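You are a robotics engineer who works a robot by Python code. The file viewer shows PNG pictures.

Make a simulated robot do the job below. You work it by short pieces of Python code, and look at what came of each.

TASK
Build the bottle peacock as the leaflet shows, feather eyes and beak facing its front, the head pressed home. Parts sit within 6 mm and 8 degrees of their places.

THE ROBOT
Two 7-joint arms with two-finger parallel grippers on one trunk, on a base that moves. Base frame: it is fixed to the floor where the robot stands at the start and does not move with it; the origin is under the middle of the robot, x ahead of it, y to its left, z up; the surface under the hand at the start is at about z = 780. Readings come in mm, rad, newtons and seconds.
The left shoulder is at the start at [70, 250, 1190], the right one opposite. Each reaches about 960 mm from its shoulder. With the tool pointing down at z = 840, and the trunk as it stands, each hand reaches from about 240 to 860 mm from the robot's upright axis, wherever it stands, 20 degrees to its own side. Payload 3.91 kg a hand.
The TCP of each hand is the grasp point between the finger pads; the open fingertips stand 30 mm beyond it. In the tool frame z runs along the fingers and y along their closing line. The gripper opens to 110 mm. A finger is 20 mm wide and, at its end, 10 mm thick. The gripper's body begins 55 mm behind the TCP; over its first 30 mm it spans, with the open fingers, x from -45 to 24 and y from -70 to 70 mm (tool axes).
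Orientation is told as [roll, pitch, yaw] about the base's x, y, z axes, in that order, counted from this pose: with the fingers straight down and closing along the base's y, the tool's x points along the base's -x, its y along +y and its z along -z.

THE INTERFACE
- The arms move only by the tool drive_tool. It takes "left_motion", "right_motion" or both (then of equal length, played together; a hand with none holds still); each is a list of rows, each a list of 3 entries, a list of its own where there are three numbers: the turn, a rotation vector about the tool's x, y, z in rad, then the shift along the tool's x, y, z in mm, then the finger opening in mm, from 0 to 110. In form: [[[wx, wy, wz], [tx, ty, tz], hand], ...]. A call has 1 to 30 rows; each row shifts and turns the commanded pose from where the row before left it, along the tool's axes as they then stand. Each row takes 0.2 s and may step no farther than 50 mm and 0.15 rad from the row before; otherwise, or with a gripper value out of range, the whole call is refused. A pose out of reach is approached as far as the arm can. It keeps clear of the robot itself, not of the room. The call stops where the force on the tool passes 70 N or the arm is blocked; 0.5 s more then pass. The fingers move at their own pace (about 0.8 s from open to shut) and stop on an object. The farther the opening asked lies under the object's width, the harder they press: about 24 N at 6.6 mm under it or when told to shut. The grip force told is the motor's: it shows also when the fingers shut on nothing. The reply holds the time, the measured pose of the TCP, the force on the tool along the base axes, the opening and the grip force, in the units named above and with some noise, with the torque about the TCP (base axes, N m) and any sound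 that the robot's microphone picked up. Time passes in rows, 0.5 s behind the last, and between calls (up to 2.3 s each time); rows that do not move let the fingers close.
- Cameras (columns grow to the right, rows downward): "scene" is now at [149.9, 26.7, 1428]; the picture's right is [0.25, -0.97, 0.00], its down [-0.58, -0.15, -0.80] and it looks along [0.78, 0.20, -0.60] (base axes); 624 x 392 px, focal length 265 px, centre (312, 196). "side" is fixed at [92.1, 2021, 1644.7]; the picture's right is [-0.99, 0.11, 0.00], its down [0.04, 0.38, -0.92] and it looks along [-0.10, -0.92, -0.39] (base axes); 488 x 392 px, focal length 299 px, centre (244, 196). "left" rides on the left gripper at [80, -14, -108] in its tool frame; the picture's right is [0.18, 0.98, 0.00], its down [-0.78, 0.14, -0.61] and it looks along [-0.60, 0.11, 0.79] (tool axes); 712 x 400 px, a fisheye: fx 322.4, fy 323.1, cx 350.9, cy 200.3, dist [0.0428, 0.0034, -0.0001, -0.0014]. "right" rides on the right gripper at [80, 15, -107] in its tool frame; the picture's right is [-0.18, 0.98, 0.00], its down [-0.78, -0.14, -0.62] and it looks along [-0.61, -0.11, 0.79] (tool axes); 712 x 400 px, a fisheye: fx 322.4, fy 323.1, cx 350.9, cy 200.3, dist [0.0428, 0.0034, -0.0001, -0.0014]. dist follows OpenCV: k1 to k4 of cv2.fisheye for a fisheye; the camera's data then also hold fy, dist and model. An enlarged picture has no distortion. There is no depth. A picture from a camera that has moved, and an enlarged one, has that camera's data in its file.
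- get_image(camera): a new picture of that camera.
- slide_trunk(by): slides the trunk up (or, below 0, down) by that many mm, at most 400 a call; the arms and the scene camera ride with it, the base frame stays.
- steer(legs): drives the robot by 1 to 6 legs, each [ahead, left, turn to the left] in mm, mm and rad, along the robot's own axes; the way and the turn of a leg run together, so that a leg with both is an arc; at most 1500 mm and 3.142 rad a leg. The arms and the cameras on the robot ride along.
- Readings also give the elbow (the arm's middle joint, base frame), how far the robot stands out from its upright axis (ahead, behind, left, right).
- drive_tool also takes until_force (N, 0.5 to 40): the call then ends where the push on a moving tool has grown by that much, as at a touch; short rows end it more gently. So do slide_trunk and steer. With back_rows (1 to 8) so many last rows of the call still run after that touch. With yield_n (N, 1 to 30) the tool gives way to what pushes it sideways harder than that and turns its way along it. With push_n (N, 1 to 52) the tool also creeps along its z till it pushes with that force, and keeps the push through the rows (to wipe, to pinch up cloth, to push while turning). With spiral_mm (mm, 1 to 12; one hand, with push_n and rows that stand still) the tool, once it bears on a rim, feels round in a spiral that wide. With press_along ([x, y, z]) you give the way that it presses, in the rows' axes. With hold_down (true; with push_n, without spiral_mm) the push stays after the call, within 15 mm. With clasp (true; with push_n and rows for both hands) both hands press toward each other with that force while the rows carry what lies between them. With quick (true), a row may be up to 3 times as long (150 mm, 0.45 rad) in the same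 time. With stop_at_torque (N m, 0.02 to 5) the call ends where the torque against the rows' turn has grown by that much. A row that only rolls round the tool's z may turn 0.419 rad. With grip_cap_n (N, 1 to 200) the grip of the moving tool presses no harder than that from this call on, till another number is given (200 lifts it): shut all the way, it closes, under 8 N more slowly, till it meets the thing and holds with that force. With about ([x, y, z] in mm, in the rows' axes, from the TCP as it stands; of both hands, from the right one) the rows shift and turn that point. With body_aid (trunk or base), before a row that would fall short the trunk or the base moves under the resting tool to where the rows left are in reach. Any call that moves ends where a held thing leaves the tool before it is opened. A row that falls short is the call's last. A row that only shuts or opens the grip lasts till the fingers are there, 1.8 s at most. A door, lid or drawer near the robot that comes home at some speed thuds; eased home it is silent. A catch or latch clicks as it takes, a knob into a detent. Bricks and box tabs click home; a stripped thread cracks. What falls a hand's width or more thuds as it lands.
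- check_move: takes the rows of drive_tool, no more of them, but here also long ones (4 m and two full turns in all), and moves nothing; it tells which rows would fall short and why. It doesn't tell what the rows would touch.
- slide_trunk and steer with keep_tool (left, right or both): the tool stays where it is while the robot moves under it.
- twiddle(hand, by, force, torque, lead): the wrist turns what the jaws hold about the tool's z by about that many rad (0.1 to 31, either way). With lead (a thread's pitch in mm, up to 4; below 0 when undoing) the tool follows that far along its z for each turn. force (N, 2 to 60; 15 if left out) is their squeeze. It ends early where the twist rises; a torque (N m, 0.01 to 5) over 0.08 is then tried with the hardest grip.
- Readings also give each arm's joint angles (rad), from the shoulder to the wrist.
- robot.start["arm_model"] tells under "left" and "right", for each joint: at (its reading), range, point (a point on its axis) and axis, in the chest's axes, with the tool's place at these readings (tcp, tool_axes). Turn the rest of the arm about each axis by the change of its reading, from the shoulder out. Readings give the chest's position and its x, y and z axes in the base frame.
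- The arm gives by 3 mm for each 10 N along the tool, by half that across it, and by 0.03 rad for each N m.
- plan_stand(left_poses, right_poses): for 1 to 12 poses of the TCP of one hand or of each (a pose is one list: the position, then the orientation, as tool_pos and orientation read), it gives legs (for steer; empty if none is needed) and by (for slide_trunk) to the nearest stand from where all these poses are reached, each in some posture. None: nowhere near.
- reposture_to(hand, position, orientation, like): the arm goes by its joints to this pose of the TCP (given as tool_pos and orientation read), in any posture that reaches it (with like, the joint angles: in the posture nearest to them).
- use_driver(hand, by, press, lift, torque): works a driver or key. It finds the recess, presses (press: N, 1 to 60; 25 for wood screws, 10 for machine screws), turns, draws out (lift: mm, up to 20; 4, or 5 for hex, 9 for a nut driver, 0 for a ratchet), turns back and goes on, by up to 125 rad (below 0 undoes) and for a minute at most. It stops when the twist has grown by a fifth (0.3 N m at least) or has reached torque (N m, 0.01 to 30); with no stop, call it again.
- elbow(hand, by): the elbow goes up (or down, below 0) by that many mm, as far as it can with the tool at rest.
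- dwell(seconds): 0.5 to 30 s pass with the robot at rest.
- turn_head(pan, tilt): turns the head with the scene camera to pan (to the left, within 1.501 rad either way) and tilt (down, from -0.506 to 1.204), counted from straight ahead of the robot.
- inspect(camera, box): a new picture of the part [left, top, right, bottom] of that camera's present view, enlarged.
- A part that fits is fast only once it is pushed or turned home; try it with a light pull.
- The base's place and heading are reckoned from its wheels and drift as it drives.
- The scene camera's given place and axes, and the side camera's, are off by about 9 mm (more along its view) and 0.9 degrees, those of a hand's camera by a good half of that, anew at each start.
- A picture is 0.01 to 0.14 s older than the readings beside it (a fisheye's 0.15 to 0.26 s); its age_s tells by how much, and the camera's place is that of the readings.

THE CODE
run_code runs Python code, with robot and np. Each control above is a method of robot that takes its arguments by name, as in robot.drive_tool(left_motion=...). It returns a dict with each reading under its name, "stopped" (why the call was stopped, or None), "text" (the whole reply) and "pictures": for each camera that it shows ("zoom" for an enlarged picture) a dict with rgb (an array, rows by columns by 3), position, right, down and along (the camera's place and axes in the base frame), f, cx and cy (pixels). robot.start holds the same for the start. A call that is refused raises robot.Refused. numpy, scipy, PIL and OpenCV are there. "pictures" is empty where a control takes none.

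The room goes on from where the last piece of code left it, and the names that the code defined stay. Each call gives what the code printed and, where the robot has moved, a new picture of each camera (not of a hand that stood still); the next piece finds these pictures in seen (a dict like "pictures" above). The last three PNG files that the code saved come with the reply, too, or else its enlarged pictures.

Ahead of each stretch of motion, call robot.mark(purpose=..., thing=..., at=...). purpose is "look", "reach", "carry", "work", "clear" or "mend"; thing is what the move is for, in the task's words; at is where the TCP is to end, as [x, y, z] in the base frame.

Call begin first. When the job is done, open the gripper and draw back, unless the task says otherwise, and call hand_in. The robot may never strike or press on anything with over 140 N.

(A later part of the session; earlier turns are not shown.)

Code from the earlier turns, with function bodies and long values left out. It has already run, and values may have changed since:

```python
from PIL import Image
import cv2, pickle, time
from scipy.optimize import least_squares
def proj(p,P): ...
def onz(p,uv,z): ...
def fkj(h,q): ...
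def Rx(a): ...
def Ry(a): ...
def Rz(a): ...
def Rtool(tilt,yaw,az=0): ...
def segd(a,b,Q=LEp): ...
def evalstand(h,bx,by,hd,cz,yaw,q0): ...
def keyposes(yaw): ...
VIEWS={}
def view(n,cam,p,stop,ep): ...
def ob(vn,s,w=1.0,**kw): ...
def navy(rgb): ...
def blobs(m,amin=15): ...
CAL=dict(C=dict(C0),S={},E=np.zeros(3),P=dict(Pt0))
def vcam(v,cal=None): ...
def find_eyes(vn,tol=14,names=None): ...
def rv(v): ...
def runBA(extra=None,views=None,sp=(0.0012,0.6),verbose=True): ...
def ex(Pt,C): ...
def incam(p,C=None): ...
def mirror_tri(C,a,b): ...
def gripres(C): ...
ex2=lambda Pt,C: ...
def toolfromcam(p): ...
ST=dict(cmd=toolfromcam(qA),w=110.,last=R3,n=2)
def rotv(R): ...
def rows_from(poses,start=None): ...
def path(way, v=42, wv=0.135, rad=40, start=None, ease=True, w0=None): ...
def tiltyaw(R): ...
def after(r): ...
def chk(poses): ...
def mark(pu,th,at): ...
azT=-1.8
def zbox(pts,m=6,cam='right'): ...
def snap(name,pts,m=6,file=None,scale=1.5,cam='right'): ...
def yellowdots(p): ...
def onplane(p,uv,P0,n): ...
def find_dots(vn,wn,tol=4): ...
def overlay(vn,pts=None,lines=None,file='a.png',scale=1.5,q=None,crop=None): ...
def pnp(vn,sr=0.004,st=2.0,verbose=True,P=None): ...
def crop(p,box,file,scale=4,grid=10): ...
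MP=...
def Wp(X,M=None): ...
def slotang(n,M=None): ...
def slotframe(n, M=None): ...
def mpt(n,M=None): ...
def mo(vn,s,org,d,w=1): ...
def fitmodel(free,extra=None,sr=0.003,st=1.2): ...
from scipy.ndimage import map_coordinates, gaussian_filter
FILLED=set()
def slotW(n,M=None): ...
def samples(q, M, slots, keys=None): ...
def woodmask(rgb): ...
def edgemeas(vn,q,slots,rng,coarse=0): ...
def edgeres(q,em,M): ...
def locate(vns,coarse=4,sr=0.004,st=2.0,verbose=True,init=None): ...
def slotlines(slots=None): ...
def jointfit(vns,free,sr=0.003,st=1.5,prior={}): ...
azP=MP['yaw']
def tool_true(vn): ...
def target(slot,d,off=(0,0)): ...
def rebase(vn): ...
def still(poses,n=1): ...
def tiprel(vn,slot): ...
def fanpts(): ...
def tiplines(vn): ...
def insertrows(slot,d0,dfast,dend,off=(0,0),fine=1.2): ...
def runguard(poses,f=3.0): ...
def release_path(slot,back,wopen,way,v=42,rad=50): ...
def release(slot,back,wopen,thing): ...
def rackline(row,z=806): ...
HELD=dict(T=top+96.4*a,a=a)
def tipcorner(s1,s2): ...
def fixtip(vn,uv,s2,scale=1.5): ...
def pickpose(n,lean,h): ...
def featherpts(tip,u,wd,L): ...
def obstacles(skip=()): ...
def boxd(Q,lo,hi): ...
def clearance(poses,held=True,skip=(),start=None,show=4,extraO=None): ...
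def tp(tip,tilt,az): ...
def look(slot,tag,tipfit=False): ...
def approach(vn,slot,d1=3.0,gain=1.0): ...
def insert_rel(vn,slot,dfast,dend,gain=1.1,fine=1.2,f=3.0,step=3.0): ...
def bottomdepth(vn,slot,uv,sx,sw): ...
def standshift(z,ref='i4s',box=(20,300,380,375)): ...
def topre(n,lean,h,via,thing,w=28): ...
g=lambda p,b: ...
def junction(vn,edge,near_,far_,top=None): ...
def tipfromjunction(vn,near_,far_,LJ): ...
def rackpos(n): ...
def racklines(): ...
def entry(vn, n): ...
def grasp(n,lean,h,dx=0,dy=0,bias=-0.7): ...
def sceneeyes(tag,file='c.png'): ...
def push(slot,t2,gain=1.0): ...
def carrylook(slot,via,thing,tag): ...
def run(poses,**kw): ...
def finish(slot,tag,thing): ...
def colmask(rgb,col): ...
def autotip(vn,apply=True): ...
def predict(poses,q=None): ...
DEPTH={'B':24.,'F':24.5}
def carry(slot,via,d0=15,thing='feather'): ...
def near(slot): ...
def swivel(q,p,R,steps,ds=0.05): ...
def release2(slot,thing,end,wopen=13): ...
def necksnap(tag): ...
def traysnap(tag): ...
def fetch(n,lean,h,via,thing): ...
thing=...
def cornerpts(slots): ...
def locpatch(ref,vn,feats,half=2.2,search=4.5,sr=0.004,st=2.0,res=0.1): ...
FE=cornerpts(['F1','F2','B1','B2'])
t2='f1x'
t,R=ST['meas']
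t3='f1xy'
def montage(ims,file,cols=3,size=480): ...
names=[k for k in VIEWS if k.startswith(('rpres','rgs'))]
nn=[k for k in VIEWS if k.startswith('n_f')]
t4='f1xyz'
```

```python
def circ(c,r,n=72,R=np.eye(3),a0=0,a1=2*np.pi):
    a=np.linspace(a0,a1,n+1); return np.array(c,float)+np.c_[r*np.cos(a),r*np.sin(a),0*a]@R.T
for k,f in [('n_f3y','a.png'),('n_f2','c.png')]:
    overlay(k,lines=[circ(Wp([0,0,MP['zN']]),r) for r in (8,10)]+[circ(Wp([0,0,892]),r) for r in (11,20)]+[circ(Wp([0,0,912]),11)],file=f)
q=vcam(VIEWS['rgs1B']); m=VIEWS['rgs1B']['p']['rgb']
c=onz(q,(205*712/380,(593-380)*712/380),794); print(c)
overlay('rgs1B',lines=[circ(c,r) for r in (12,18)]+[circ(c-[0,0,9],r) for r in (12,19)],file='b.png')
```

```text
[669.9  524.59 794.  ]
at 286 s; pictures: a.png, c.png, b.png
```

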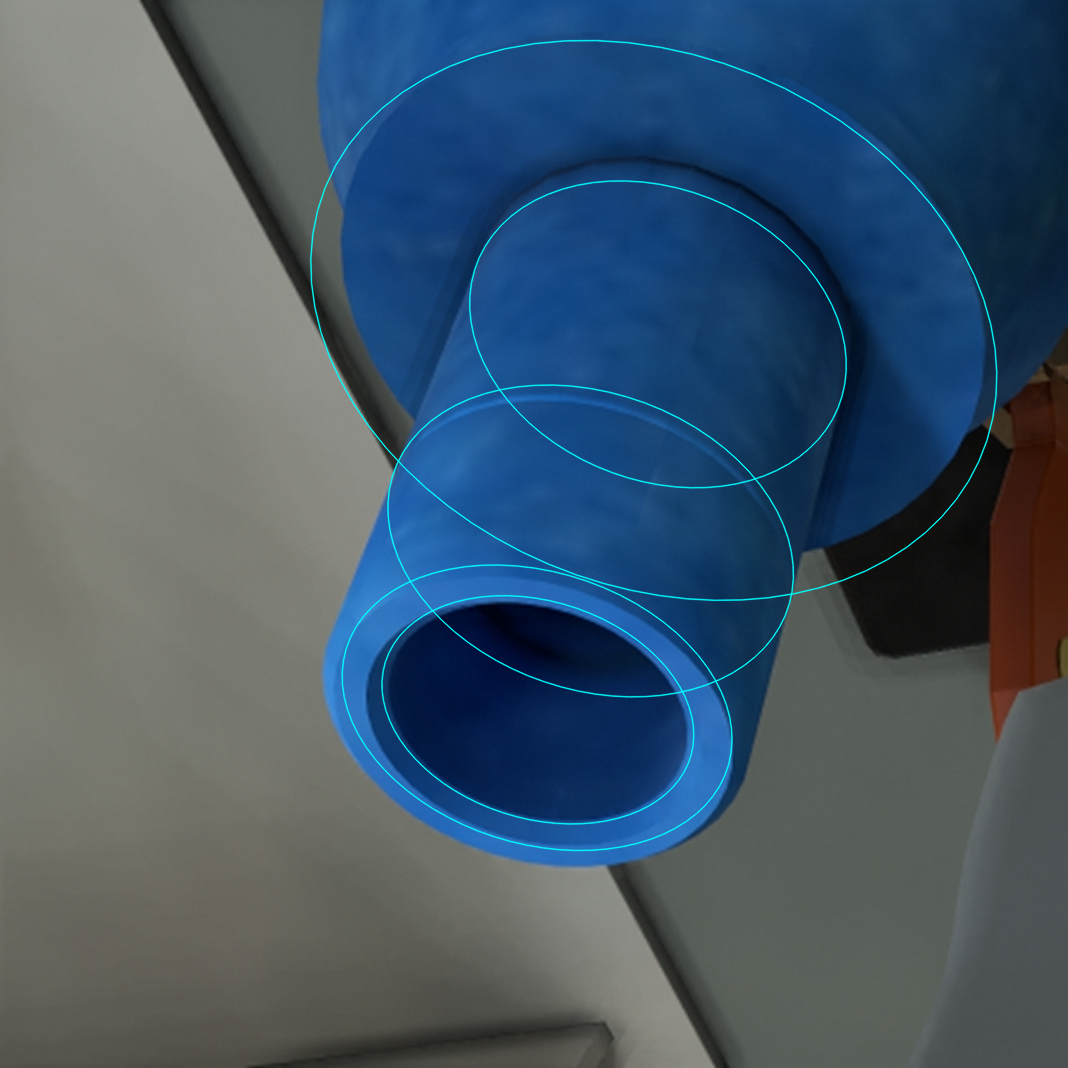

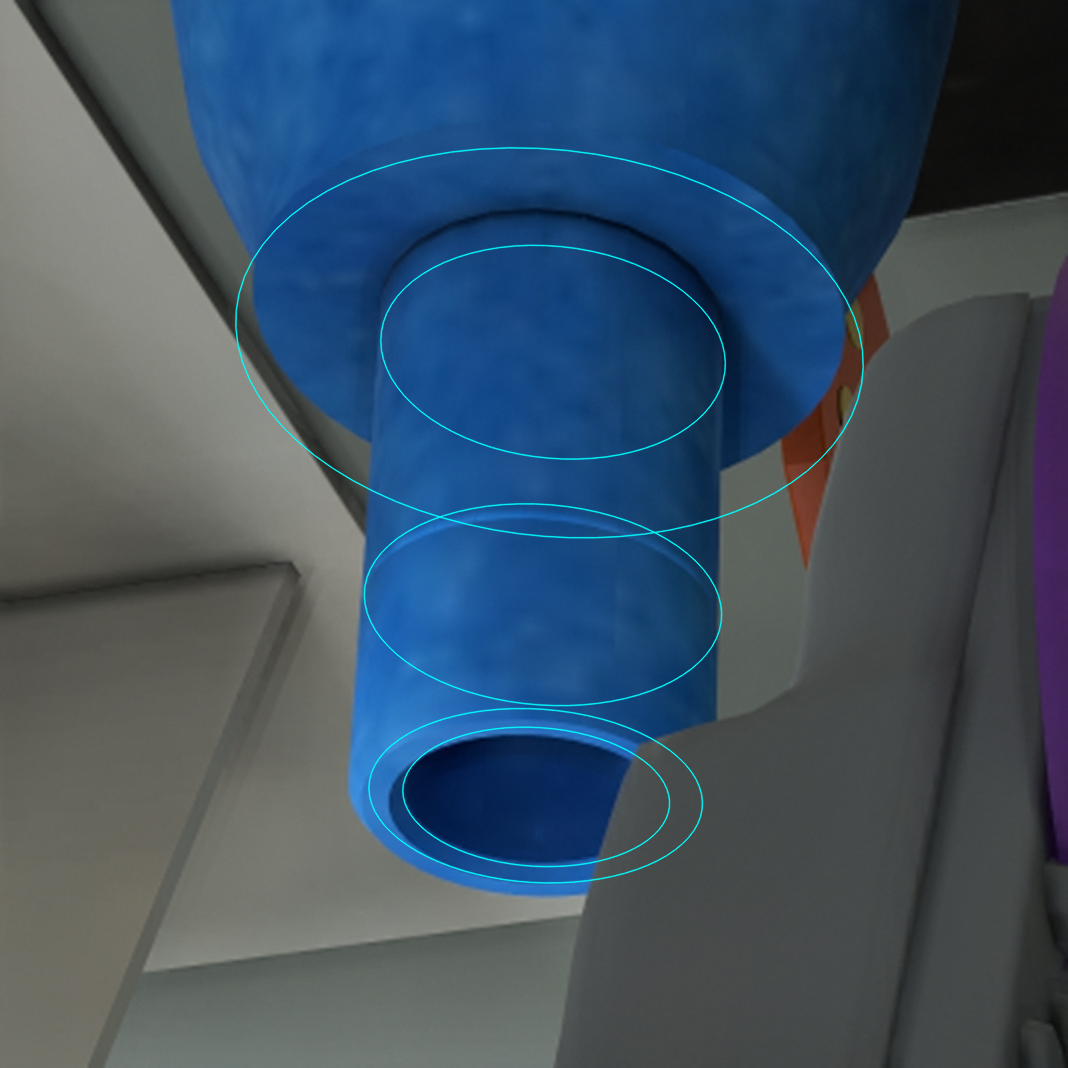

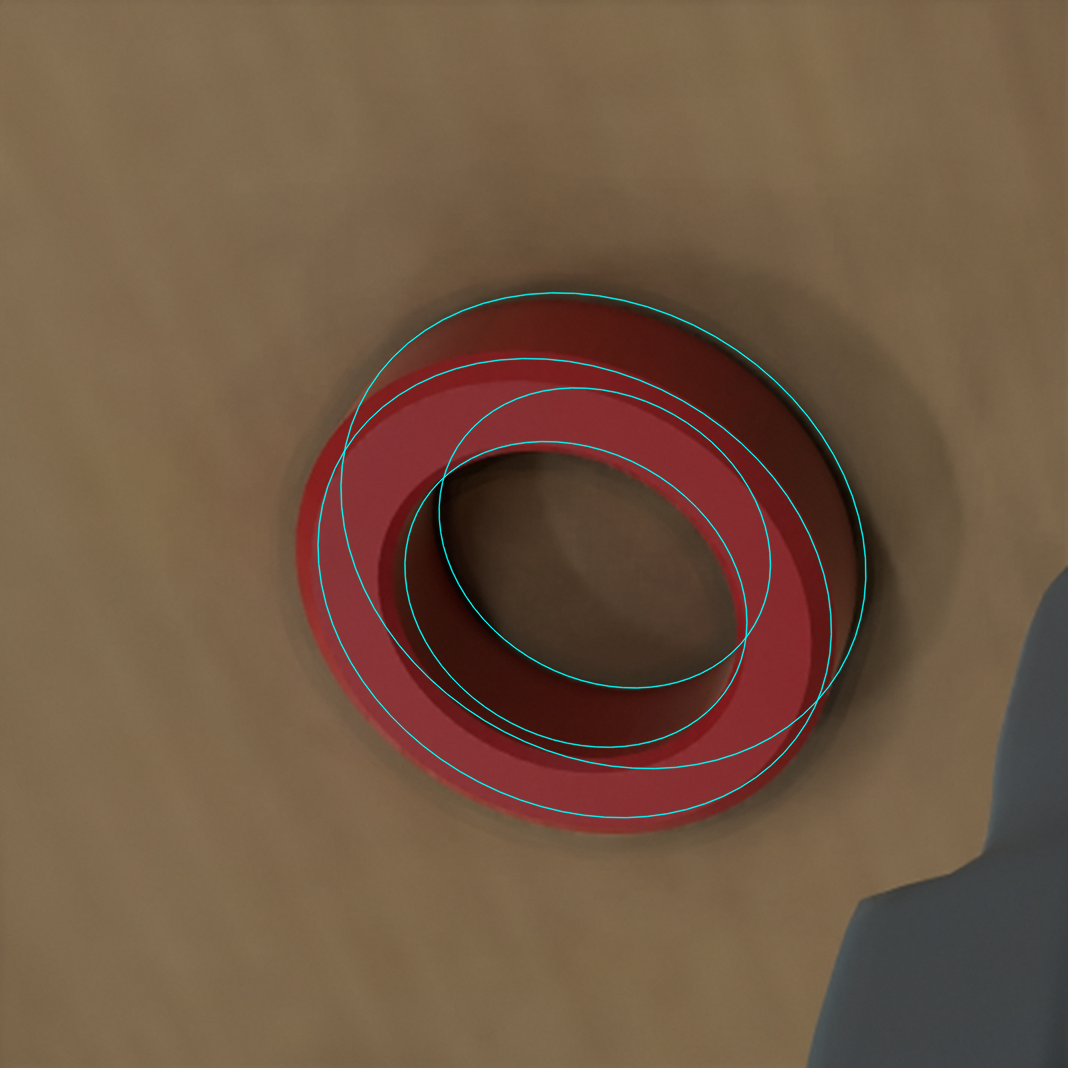

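```python
from scipy.optimize import minimize
GC={}
def grads(vn,sig):
    if (vn,sig) not in GC:
        A=np.sqrt(VIEWS[vn]['p']['rgb'].astype(np.float32)); A=cv2.GaussianBlur(A,(0,0),sig)
        gx=cv2.Sobel(A,cv2.CV_32F,1,0)/8; gy=cv2.Sobel(A,cv2.CV_32F,0,1)/8
        GC[(vn,sig)]=((gx*gx).sum(2),(gx*gy).sum(2),(gy*gy).sum(2))
    return GC[(vn,sig)]
def curvescore(vn,q,X,sig,cap=0.5):
    uv=proj(q,X); t=np.gradient(uv,axis=0); t/=np.linalg.norm(t,axis=1)[:,None]+1e-9; a,b,c=[map_coordinates(G,[uv[:,1],uv[:,0]],order=1) for G in grads(vn,sig)]
    nx,ny=-t[:,1],t[:,0]; g=np.sqrt(np.maximum(a*nx*nx+2*b*nx*ny+c*ny*ny,0))*sig
    return np.sum(np.sqrt(g+1e-4))
def arc(q,c,r,side,R=np.eye(3),n=60,half=70):
    d=R.T@(q['position']-c); a=np.arctan2(d[1],d[0])+(np.pi if side=='far' else 0)
    if side=='all': return circ(c,r,n,R)
    return circ(c,r,n//2,R,a-np.radians(half),a+np.radians(half))
def ringcurves(q,c,g,R=np.eye(3)):
    ri,ro,ci,co,H=g; z=R[:,2]
    return [arc(q,c,ri+ci,'all',R),arc(q,c,ro-co,'all',R),arc(q,c-co*z,ro,'all',R),arc(q,c-ci*z,ri,'far',R,half=110),arc(q,c-(H-ci)*z,ri,'far',R,half=55),arc(q,c-(H-co)*z,ro,'near',R,half=60)]
def fitmax(fun,x0,steps,sigs=(5,2.5,1.2)):
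    x=np.array(x0,float)
    for s in sigs:
        sim=np.vstack([x]+[x+np.eye(len(x))[i]*steps[i]*s/3 for i in range(len(x))])
        x=minimize(lambda x:-fun(x,s),x,method='Nelder-Mead',options=dict(initial_simplex=sim,xatol=2e-3,fatol=1e-3,maxfev=3000)).x
    return x
RG=[11.7,19,1.1,1.3,11]
for vn in ['rgs1B','rgs2B','rpres2B']:
    q=vcam(VIEWS[vn]); m=cv2.cvtColor(VIEWS[vn]['p']['rgb'],cv2.COLOR_RGB2HSV); k=((m[...,0]<5)|(m[...,0]>170))&(m[...,1]>140)&(m[...,2]>110); vs,us=np.nonzero(k)
    c0=onz(q,(us.mean(),vs.mean()),795.5)
    x=fitmax(lambda x,s:sum(curvescore(vn,q,X,s) for X in ringcurves(q,np.r_[x[:2],795.5],RG)),c0[:2],[1,1],(6,3))
    x=fitmax(lambda x,s:sum(curvescore(vn,q,X,s) for X in ringcurves(q,np.r_[x[:2],795.5],x[2:])),np.r_[x,RG],[.3,.3,.3,.3,.3,.3,1],(2.5,1.2)); print(vn,x)
    if vn=='rgs1B': overlay(vn,lines=ringcurves(q,np.r_[x[:2],795.5],x[2:]),file='b.png')
def neckcurves(q,c,g):
    rb,rti,rto,ro,cz,H,rs=g
    return [arc(q,c,rti,'all'),arc(q,c,rto,'all'),arc(q,c-[0,0,rti-rb],rb,'far',half=100),arc(q,c-[0,0,H],ro,'near',half=75),arc(q,c-[0,0,H],rs,'near',half=110)]
def cylsil(q,c0,c1,r,n=15):
    ax=(c1-c0)/np.linalg.norm(c1-c0); d=q['position']-c0; d=d-ax*(d@ax); D=np.linalg.norm(d); d/=D; e=np.cross(ax,d); al=np.arccos(r/D)
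    return [c0+np.linspace(0,1,n)[:,None]*(c1-c0)+r*(np.cos(al)*d+s*np.sin(al)*e) for s in (1,-1)]
nv=['n_f4','n_f4y','n_f3','n_f3y','n_f2','n_f2y']; qs={v:vcam(VIEWS[v]) for v in nv}
def nsc(x,s): return sum(curvescore(v,qs[v],X,s) for v in nv for X in neckcurves(qs[v],x[:3],x[3:])+cylsil(qs[v],x[:3]-[0,0,2],x[:3]-[0,0,14],x[7]))
xn=fitmax(nsc,np.r_[Wp([0,0,926.8]),7.7,8.6,10.2,11.1,10.9,38,19],[.3,.3,.5,.2,.2,.2,.2,.2,.6,.3],(4,2.5,1.5)); print(xn)
overlay('n_f3y',lines=neckcurves(qs['n_f3y'],xn[:3],xn[3:])+cylsil(qs['n_f3y'],xn[:3]-[0,0,2],xn[:3]-[0,0,14],xn[7]),file='a.png')
overlay('n_f4',lines=neckcurves(qs['n_f4'],xn[:3],xn[3:])+cylsil(qs['n_f4'],xn[:3]-[0,0,2],xn[:3]-[0,0,14],xn[7]),file='c.png')
```

```text
rgs1B [669.12 524.3   12.06  18.96   0.79   1.49  11.96]
rgs2B [669.93 524.96  12.07  18.95   0.79   1.48  11.9 ]
rpres2B [671.65 523.42  12.09  18.99   0.8    1.48  11.93]
[ 744.76 -136.76  926.97    7.63    8.56   10.25   10.94   11.02   38.19   19.  ]
at 286 s; pictures: b.png, a.png, c.png
```

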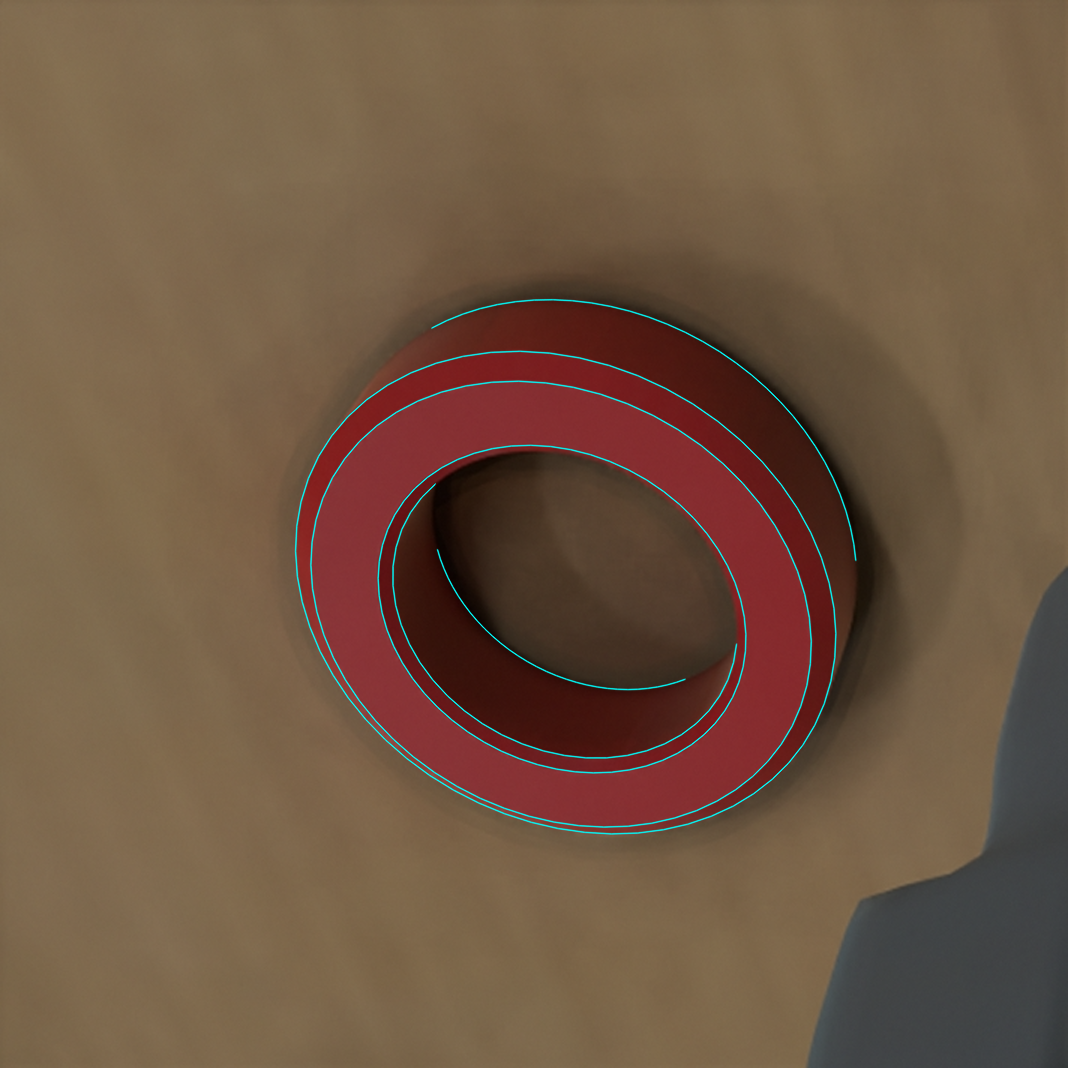

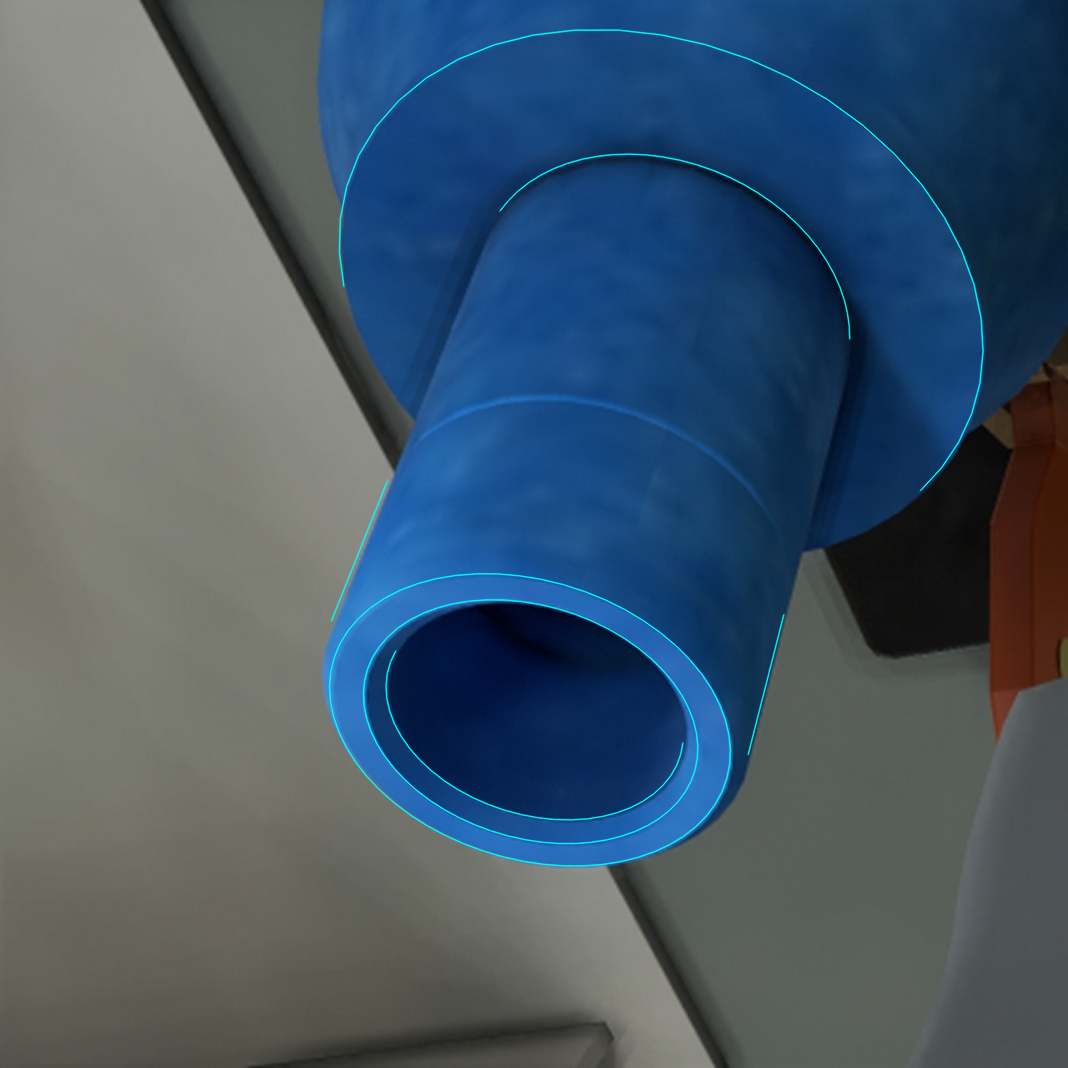

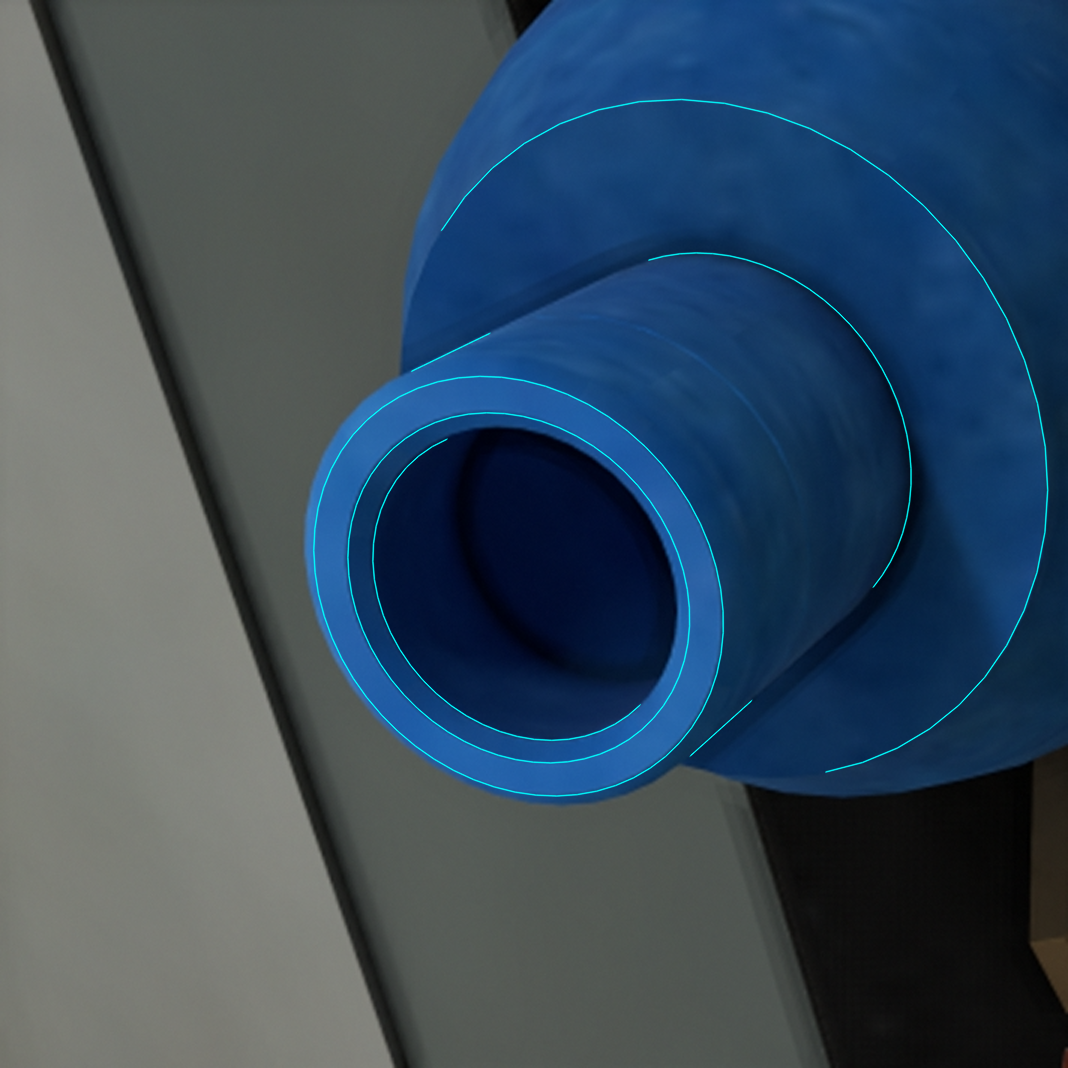

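```python
RG=[12.03,18.98,0.8,1.5,12.0]; NK=xn[:3].copy(); NG=list(xn[3:])
def boxlines(p,R,lo,hi):
    C=np.array([[x,y,z] for x in(lo[0],hi[0]) for y in(lo[1],hi[1]) for z in(lo[2],hi[2])],float)@R.T+p
    return [C[[i,j]] for i in range(8) for j in range(i+1,8) if bin(i^j).count('1')==1]
t,R=tool_true(ST['tag']); cb=([62,-5,-135],[105,38,-90])
L=boxlines(t,R,*cb)+boxlines(t,R,[-24,-58,-105],[24,58,-55])+boxlines(t,R,[-45,-22,-105],[-24,22,-62])
snap('camS',[t+R@[80,15,-107],t,t+R@[0,0,-150]],12,cam='scene'); overlay('camS',lines=L,file='a.png')
snap('camD',[t+R@[80,15,-107],t,t+R@[0,0,-150]],22,cam='side'); overlay('camD',lines=L,file='b.png')
snap('hdS',[[600,370,785],[660,370,850],[633,290,785],[633,290,840]],8,'c.png',1.5,cam='scene')
print([k for k in VIEWS])
```

```text
['t_sc', 'g1', 't_l', 'l1', 'l2', 't_sd', 's1', 'r1', 'r2', 'pA', 'pB', 'pC', 'pD', 'pE', 'pF', 'pG', 'pH', 'pI', 'qA', 'qB', 'qS', 'qL', 'm1', 'm2', 'm3', 'm4', 'm5', 'sc5', 'm6', 'sc6', 'sd6', 'n1', 'n1s', 'n1b', 'n2', 'n2b', 'i1', 'i1b', 'i2', 'i2b', 'i2s', 'i3b', 'v1', 'g2', 'g3', 'i4', 'i4b', 'i4s', 'i5b', 'i5s', 'i6b', 'i6s', 'v2', 'preL6', 'g4', 'g4s', 'j1', 'j1b', 'j2', 'j2b', 'j3', 'j3b', 'j4', 'j4b', 'j5', 'j5b', 'j5s', 'v3', 'v3b', 'preL7', 'gL7', 'k1', 'k1b', 'k1s', 'k1sf', 'k2', 'k2b', 'k3', 'k3b', 'preL5', 'gL5', 'l5', 'l5b', 'l5x', 'l5xb', 'l5xy', 'l5xyb', 'preL4', 'gL4', 'l4', 'l4b', 'l4x', 'l4xb', 'l4xy', 'l4xyb', 'preL2', 'gL2', 'l3', 'l3b', 'l3x', 'l3xb', 'l3xy', 'l3xyb', 'preL3', 'gL3', 'l2_', 'l2_b', 'l2_x', 'l2_xb', 'l2_xy', 'l2_xyb', 'preL1', 'gL1', 'l1_', 'l1_b', 'l1x', 'l1xb', 'l1xy', 'l1xyb', 'backrow', 'backrowf', 'pres5', 'gs5', 'f6', 'f6b', 'f6x', 'f6xb', 'f6xy', 'f6xyb', 'pres6', 'gs6', 'f5', 'f5b', 'f5x', 'f5xb', 'f5xy', 'f5xyb', 'pres4', 'gs4', 'f4', 'f4b', 'n_f4',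 'f4x', 'f4xb', 'f4xy', 'f4xyb', 'n_f4y', 'pres3', 'gs3', 'f3', 'f3b', 'n_f3', 'f3x', 'f3xb', 'f3xy', 'f3xyb', 'n_f3y', 'pres1', 'rpres1A', 'rpres1B', 'rpres1C', 'gs1', 'rgs1A', 'rgs1B', 'rgs1C', 'f2', 'f2b', 'n_f2', 'f2x', 'f2xb', 'n_f2y', 'f2xy', 'f2xyb', 'pres2', 'rpres2B', 'rpres2C', 'gs2', 'rgs2B', 'rgs2C', 'f1', 'f1b', 'f1x', 'f1xb', 'f1xyb', 'f1xyzb', 'camS', 'camD', 'hdS']
at 286 s; pictures: a.png, b.png, c.png
```

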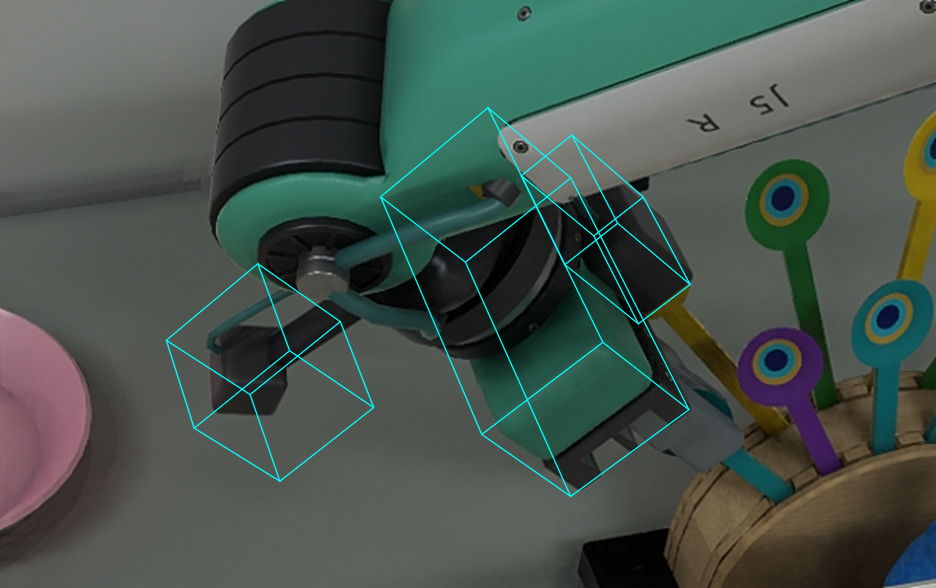

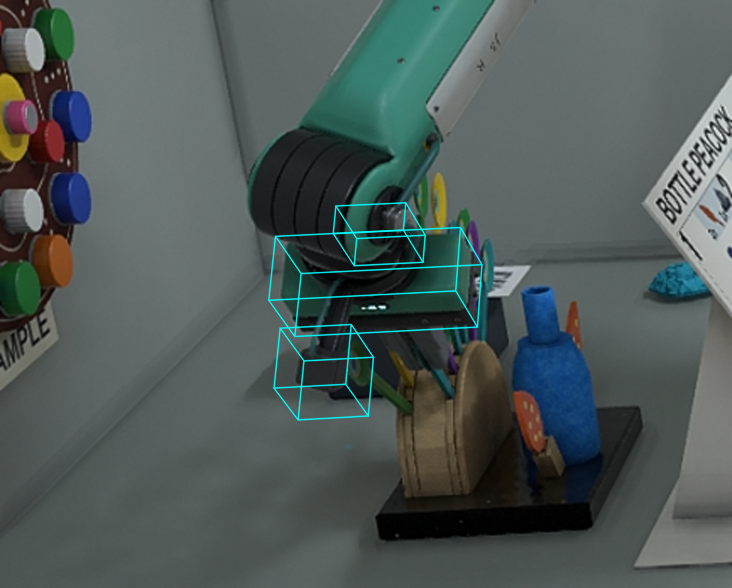

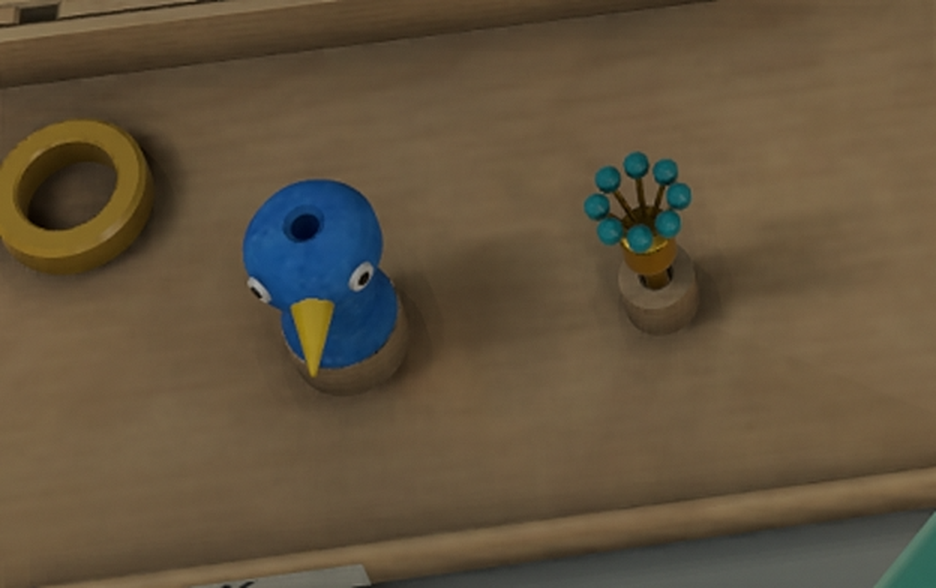

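```python
def ringfit(vn,col,c0=None,z=796.3,freez=False,R=np.eye(3),q=None):
    q=q or vcam(VIEWS[vn])
    sc=lambda c,s:sum(curvescore(vn,q,X,s) for X in ringcurves(q,c,RG,R))
    g=[(sc(np.array([c0[0]+i,c0[1]+j,z]),4),i,j) for i in np.arange(-7,7.1,0.7) for j in np.arange(-7,7.1,0.7)]; _,i,j=max(g)
    x=fitmax(lambda x,s:sc(np.r_[x,z],s),[c0[0]+i,c0[1]+j],[.6,.6],(3,1.5)); c=np.r_[x,z]
    if freez:
        d=(q['position']-c)/np.linalg.norm(q['position']-c)
        x=fitmax(lambda x,s:sc(c+np.r_[x[:2],0]+x[2]*d,s),[0,0,0],[.2,.2,2],(2,1.2)); c=c+np.r_[x[:2],0]+x[2]*d
    return c
RP={}
for k,c0 in [('A',[654,605]),('B',[670,524]),('C',[686,433])]:
    cs=[]
    for vn in [v for v in names if v[-1]==k and v not in('rgs1C','rgs2C')]:
        c=ringfit(vn,None,c0,freez=True); cs.append(c); print(vn,c)
    RP[k]=np.mean(cs,0)
print(RP)
overlay('rgs1A',lines=ringcurves(vcam(VIEWS['rgs1A']),ringfit('rgs1A',None,[654,605],freez=True),RG),file='a.png')
r=ST['last']; Rc=np.array(r['chest axes']).T; pc=np.array(r['chest position']); q0=np.array(r['right_joint angles'])
for nm,p,R in [('A',[654,605,816],Rtool(0,-90,azT)),('B',[670,524,816],Rtool(0,-20)),('C',[686,433,816],Rtool(0,-20)),('head',[636,367,845],Rtool(0,0)),('crest',[634,292,840],Rtool(0,0)),('neck',[745,-137,920],Rtool(0,-20))]:
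    p=np.array(p,float); pl=path([(p+[0,0,100],R,40),(p,R,40)]); pr=predict(pl); print(nm,pr)
    for k,qq,el in swivel(pr[0],p,R,16)[::5]:
        W=fkj('right',qq)[2]@Rc.T+pc; print('    ',k,qq.round(2),el.round(),round(min(segd(W[3],W[5]),segd(W[1],W[3]))))
```

```text
rpres1A [654.33 603.31 796.13]
rgs1A [654.11 605.47 795.05]
rpres1B [669.68 522.16 796.65]
rgs1B [669.09 524.25 795.45]
rpres2B [671.79 523.49 796.02]
rgs2B [669.94 524.97 795.59]
rpres1C [685.18 430.97 796.18]
rpres2C [687.   432.45 796.08]
{'A': array([654.22, 604.39, 795.59]), 'B': array([670.12, 523.72, 795.93]), 'C': array([686.09, 431.71, 796.13])}
A (array([ 0.95,  0.21, -1.32,  0.95, -2.13,  1.3 , -0.05]), array([ 607.,  254., 1116.]), 233, 154)
     -16 [ 0.73  0.09 -0.78  0.95 -2.59  1.48 -0.24] [ 544.  255. 1055.] 232
     -11 [ 0.79  0.14 -0.95  0.95 -2.44  1.44 -0.18] [ 566.  251. 1071.] 226
     -6 [ 0.86  0.18 -1.12  0.95 -2.3   1.38 -0.12] [ 586.  251. 1090.] 225
     -1 [ 0.93  0.21 -1.29  0.95 -2.16  1.31 -0.06] [ 603.  253. 1111.] 231
     5 [ 1.02  0.23 -1.49  0.95 -1.99  1.23 -0.02] [ 620.  261. 1138.] 245
     10 [ 1.1   0.23 -1.67  0.95 -1.85  1.15  0.01] [ 629.  270. 1162.] 260
     15 [ 1.18  0.21 -1.84  0.95 -1.7   1.07  0.03] [ 635.  282. 1186.] 278
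B (array([ 0.94,  0.44, -1.42,  1.22, -2.07,  1.26, -1.23]), array([ 650.,  174., 1127.]), 172, 155)
     -16 [ 0.66  0.33 -0.87  1.22 -2.46  1.5  -1.43] [ 582.  166. 1047.] 143
     -11 [ 0.74  0.38 -1.04  1.22 -2.33  1.43 -1.36] [ 607.  165. 1070.] 141
     -6 [ 0.83  0.42 -1.21  1.22 -2.21  1.36 -1.29] [ 628.  167. 1095.] 150
     -1 [ 0.92  0.44 -1.39  1.22 -2.09  1.28 -1.24] [ 647.  173. 1122.] 168
     5 [ 1.04  0.45 -1.6   1.22 -1.96  1.18 -1.19] [ 664.  185. 1155.] 197
     10 [ 1.13  0.44 -1.77  1.22 -1.84  1.09 -1.15] [ 673.  198. 1183.] 224
     15 [ 1.23  0.42 -1.94  1.22 -1.72  0.99 -1.13] [ 679.  215. 1210.] 251
C (array([ 0.89,  0.67, -1.43,  1.44, -2.07,  1.23, -1.22]), array([ 670.,   88., 1139.]), 127, 127)
     -16 [ 0.56  0.54 -0.87  1.44 -2.38  1.48 -1.42] [ 601.   75. 1052.] 51
     -11 [ 0.65  0.6  -1.04  1.44 -2.28  1.41 -1.34] [ 627.   75. 1079.] 61
     -6 [ 0.76  0.64 -1.22  1.44 -2.18  1.33 -1.28] [ 648.   78. 1106.] 88
     -1 [ 0.87  0.66 -1.39  1.44 -2.09  1.25 -1.23] [ 667.   86. 1134.] 120
     5 [ 1.01  0.67 -1.61  1.44 -1.99  1.14 -1.17] [ 685.   99. 1167.] 159
     10 [ 1.12  0.66 -1.79  1.44 -1.9   1.05 -1.13] [ 696.  115. 1195.] 191
     15 [ 1.23  0.63 -1.97  1.44 -1.81  0.96 -1.1 ] [ 704.  133. 1223.] 222
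head (array([ 0.87,  0.84, -1.48,  1.76, -2.12,  1.25, -1.4 ]), array([ 678.,   22., 1163.]), 125, 125)
     -16 [ 0.47  0.73 -0.92  1.76 -2.33  1.51 -1.6 ] [ 610.   -1. 1073.] 25
     -11 [ 0.59  0.78 -1.09  1.76 -2.26  1.42 -1.53] [ 635.    2. 1101.] 56
     -6 [ 0.71  0.82 -1.26  1.76 -2.19  1.34 -1.47] [ 657.    9. 1129.] 88
     -1 [ 0.85  0.84 -1.44  1.76 -2.13  1.26 -1.41] [ 675.   19. 1157.] 119
     5 [ 1.01  0.84 -1.66  1.76 -2.07  1.16 -1.35] [ 693.   35. 1190.] 153
     10 [ 1.14  0.83 -1.84  1.76 -2.02  1.08 -1.3 ] [ 705.   52. 1218.] 181
     15 [ 1.27  0.79 -2.02  1.76 -1.97  0.99 -1.25] [ 714.   72. 1246.] 207
crest (array([ 0.82,  1.01, -1.51,  1.88, -2.16,  1.17, -1.41]), array([ 673.,  -42., 1186.]), 110, 110)
     -16 [ 0.38  0.92 -0.93  1.88 -2.29  1.39 -1.59] [ 613.  -70. 1108.] 42
     -11 [ 0.51  0.96 -1.11  1.88 -2.24  1.32 -1.52] [ 635.  -64. 1134.] 64
     -6 [ 0.65  0.99 -1.29  1.88 -2.2   1.25 -1.47] [ 654.  -55. 1158.] 86
     -1 [ 0.79  1.01 -1.47  1.88 -2.16  1.18 -1.42] [ 670.  -44. 1181.] 106
     5 [ 0.96  1.01 -1.69  1.88 -2.12  1.1  -1.36] [ 686.  -29. 1208.] 129
     10 [ 1.1   0.99 -1.87  1.88 -2.09  1.02 -1.31] [ 698.  -13. 1231.] 147
     15 [ 1.24  0.96 -2.06  1.88 -2.06  0.95 -1.26] [ 709.    6. 1254.] 166
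neck (array([ 0.82,  1.84, -1.73,  1.74, -1.49,  0.67, -2.2 ]), array([ 543., -250., 1399.]), 144, 144)
     -16 [ 0.2   1.85 -1.29  1.74 -1.31  0.49 -2.25] [ 581. -212. 1434.] 145
     -11 [ 0.39  1.84 -1.43  1.74 -1.37  0.55 -2.23] [ 569. -225. 1424.] 145
     -6 [ 0.59  1.84 -1.56  1.74 -1.43  0.6  -2.21] [ 558. -237. 1414.] 145
     -1 [ 0.78  1.84 -1.7   1.74 -1.48  0.66 -2.2 ] [ 546. -248. 1402.] 144
     5 [ 1.01  1.86 -1.87  1.74 -1.54  0.73 -2.19] [ 531. -260. 1386.] 142
     10 [ 1.21  1.88 -2.    1.74 -1.59  0.79 -2.19] [ 517. -269. 1370.] 140
     15 [ 1.4   1.91 -2.12  1.74 -1.65  0.87 -2.2 ] [ 501. -278. 1351.] 137
at 286 s; pictures: a.png
```

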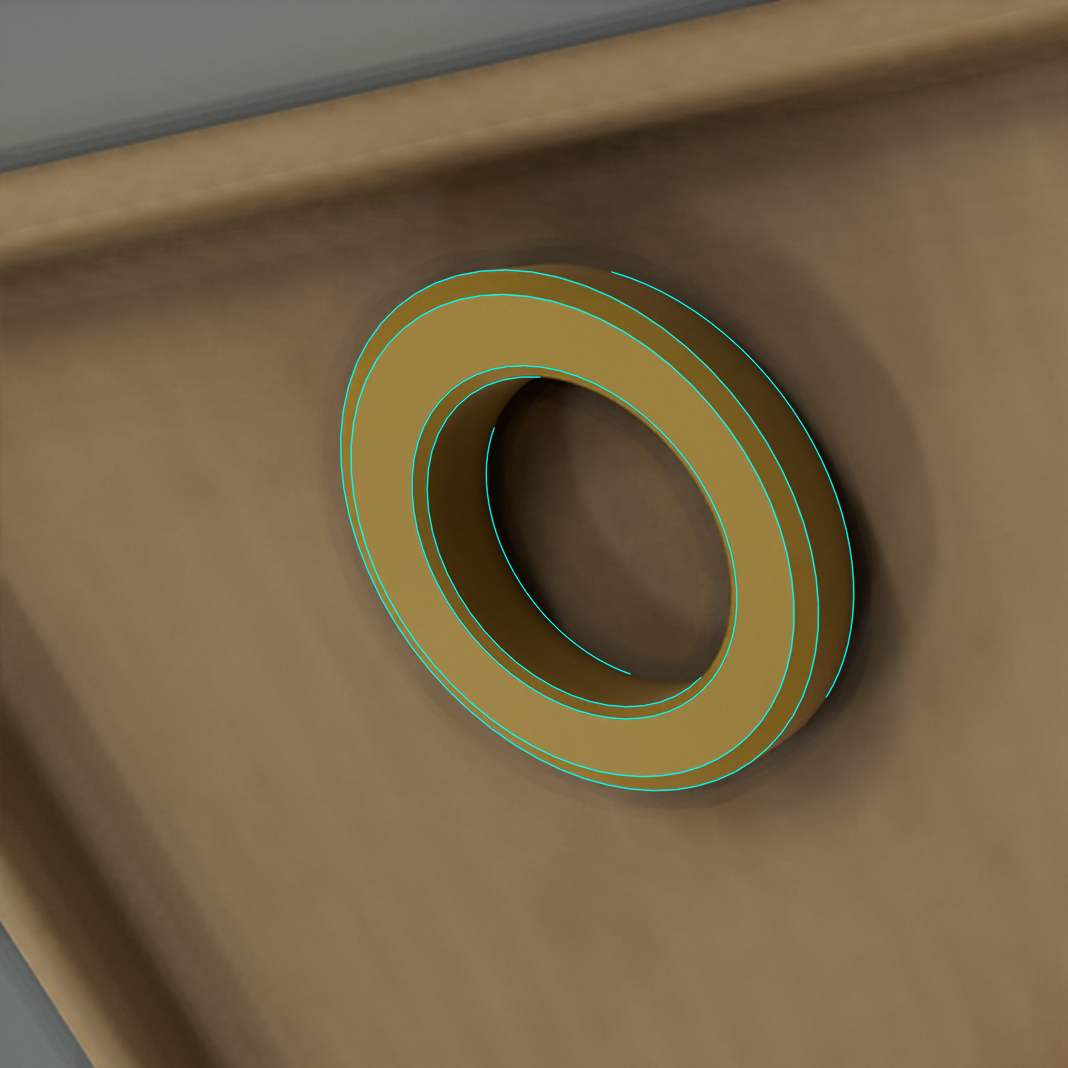

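```python
def ringpre(k,Rg,via,thing,w=54):
    c=RP[k]; pre=c+[0,0,20+32]
    poses=still(path(via+[(pre+[0,-6,35],Rg,w),(pre,Rg,w)],rad=45),1); t=chk(poses); cl=clearance(poses,held=False); pr=predict(poses); print(len(poses),pr)
    if 'every row' not in t or cl<5 or pr[-1]<100: print('NOT RUN',t); return None
    mark('reach',thing,c+[0,0,20]); r=run(poses); ST['cmd']=ST['meas']
    vn='rp'+k; t,R=ST['meas']; snap(vn,[c+d for d in ([25,25,0],[-25,-25,0],[25,-25,0],[-25,25,0])]+[t+R@[0,s*30,30] for s in (1,-1)],6)
    c2=ringfit(vn,None,c,freez=True); print('ring',c2,'moved',c2-c); q=vcam(VIEWS[vn]); tt,Rt=tool_true(vn); w_=r['right_width']/2
    overlay(vn,lines=ringcurves(q,c2,RG)+[(np.array([[-10,s*w_,0],[-10,s*w_,30],[10,s*w_,30],[10,s*w_,0]])@Rt.T+tt,(255,255,0)) for s in (1,-1)],file='a.png')
    return c2
rebase(ST['tag']); release('F1',50,13,thing); ST['cmd']=ST['tc']
thing='yellow ring'
cA=ringpre('A',Rtool(0,-90,azT),[([785,45,985],Rtool(34,-90,azP),16),([745,220,965],Rtool(15,-90,0),40),([680,500,915],Rtool(0,-90,azT),54)],thing)
sceneeyes2=lambda tag,file:snap(tag,[Wp([72,0,MP['zc']])+d for d in ([0,175,100],[0,-175,100],[0,0,200],[-60,0,0])],2,file,1.5,'scene')
sceneeyes2('rows1','c.png');
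```

```text
t 287.7 stop: None | pos [797.69  -0.32 967.94] err [-0.67 -3.21 -0.21] rot err mrad [-2.76 -9.3  -2.74]
   F [-0.2, -0.2, -0.4] T [-0.04, -0.01, 0.0] w 12.6 0.1 q [ 0.88  1.42 -1.43  1.76 -2.11  1.74 -0.41] elb [639.5, -160.5, 1292.6] chest z 1342.2 leaflet clr 179
   ["right joints allow a turn about the tool's z of: [3.316, -2.618]"]
   vs tracked command [-0.11  0.01  0.07] [-3.11 -2.45  0.67]
clearance [(10.2, ('fin+', 'B2'), 0), (11.3, ('tip+', 'B2'), 0), (11.4, ('tip+', 'B1'), 0), (11.5, ('fin+', 'B1'), 0)]
18 (array([ 0.99,  0.25, -1.34,  1.04, -2.1 ,  1.35, -0.01]), array([ 622.,  247., 1130.]), 231, 155)
t 292.4 stop: None | pos [653.36 601.64 847.22] err [-0.86 -2.75 -0.37] rot err mrad [-3.6   1.91  4.64]
   F [0.4, 0.6, -0.6] T [0.01, 0.01, 0.02] w 54.1 0.2 q [ 0.98  0.28 -1.34  1.09 -2.1   1.35  0.01] elb [625.2, 236.9, 1128.7] chest z 1342.0 leaflet clr 224
   ["right joints allow a turn about the tool's z of: [3.316, -2.967]"]
   vs tracked command [-0.86 -2.75 -0.37] [-3.6   1.91  4.64]
ring [656.11 603.95 796.61] moved [ 1.9  -0.44  1.01]
at 292 s; pictures: scene, right, side, a.png, c.png
```

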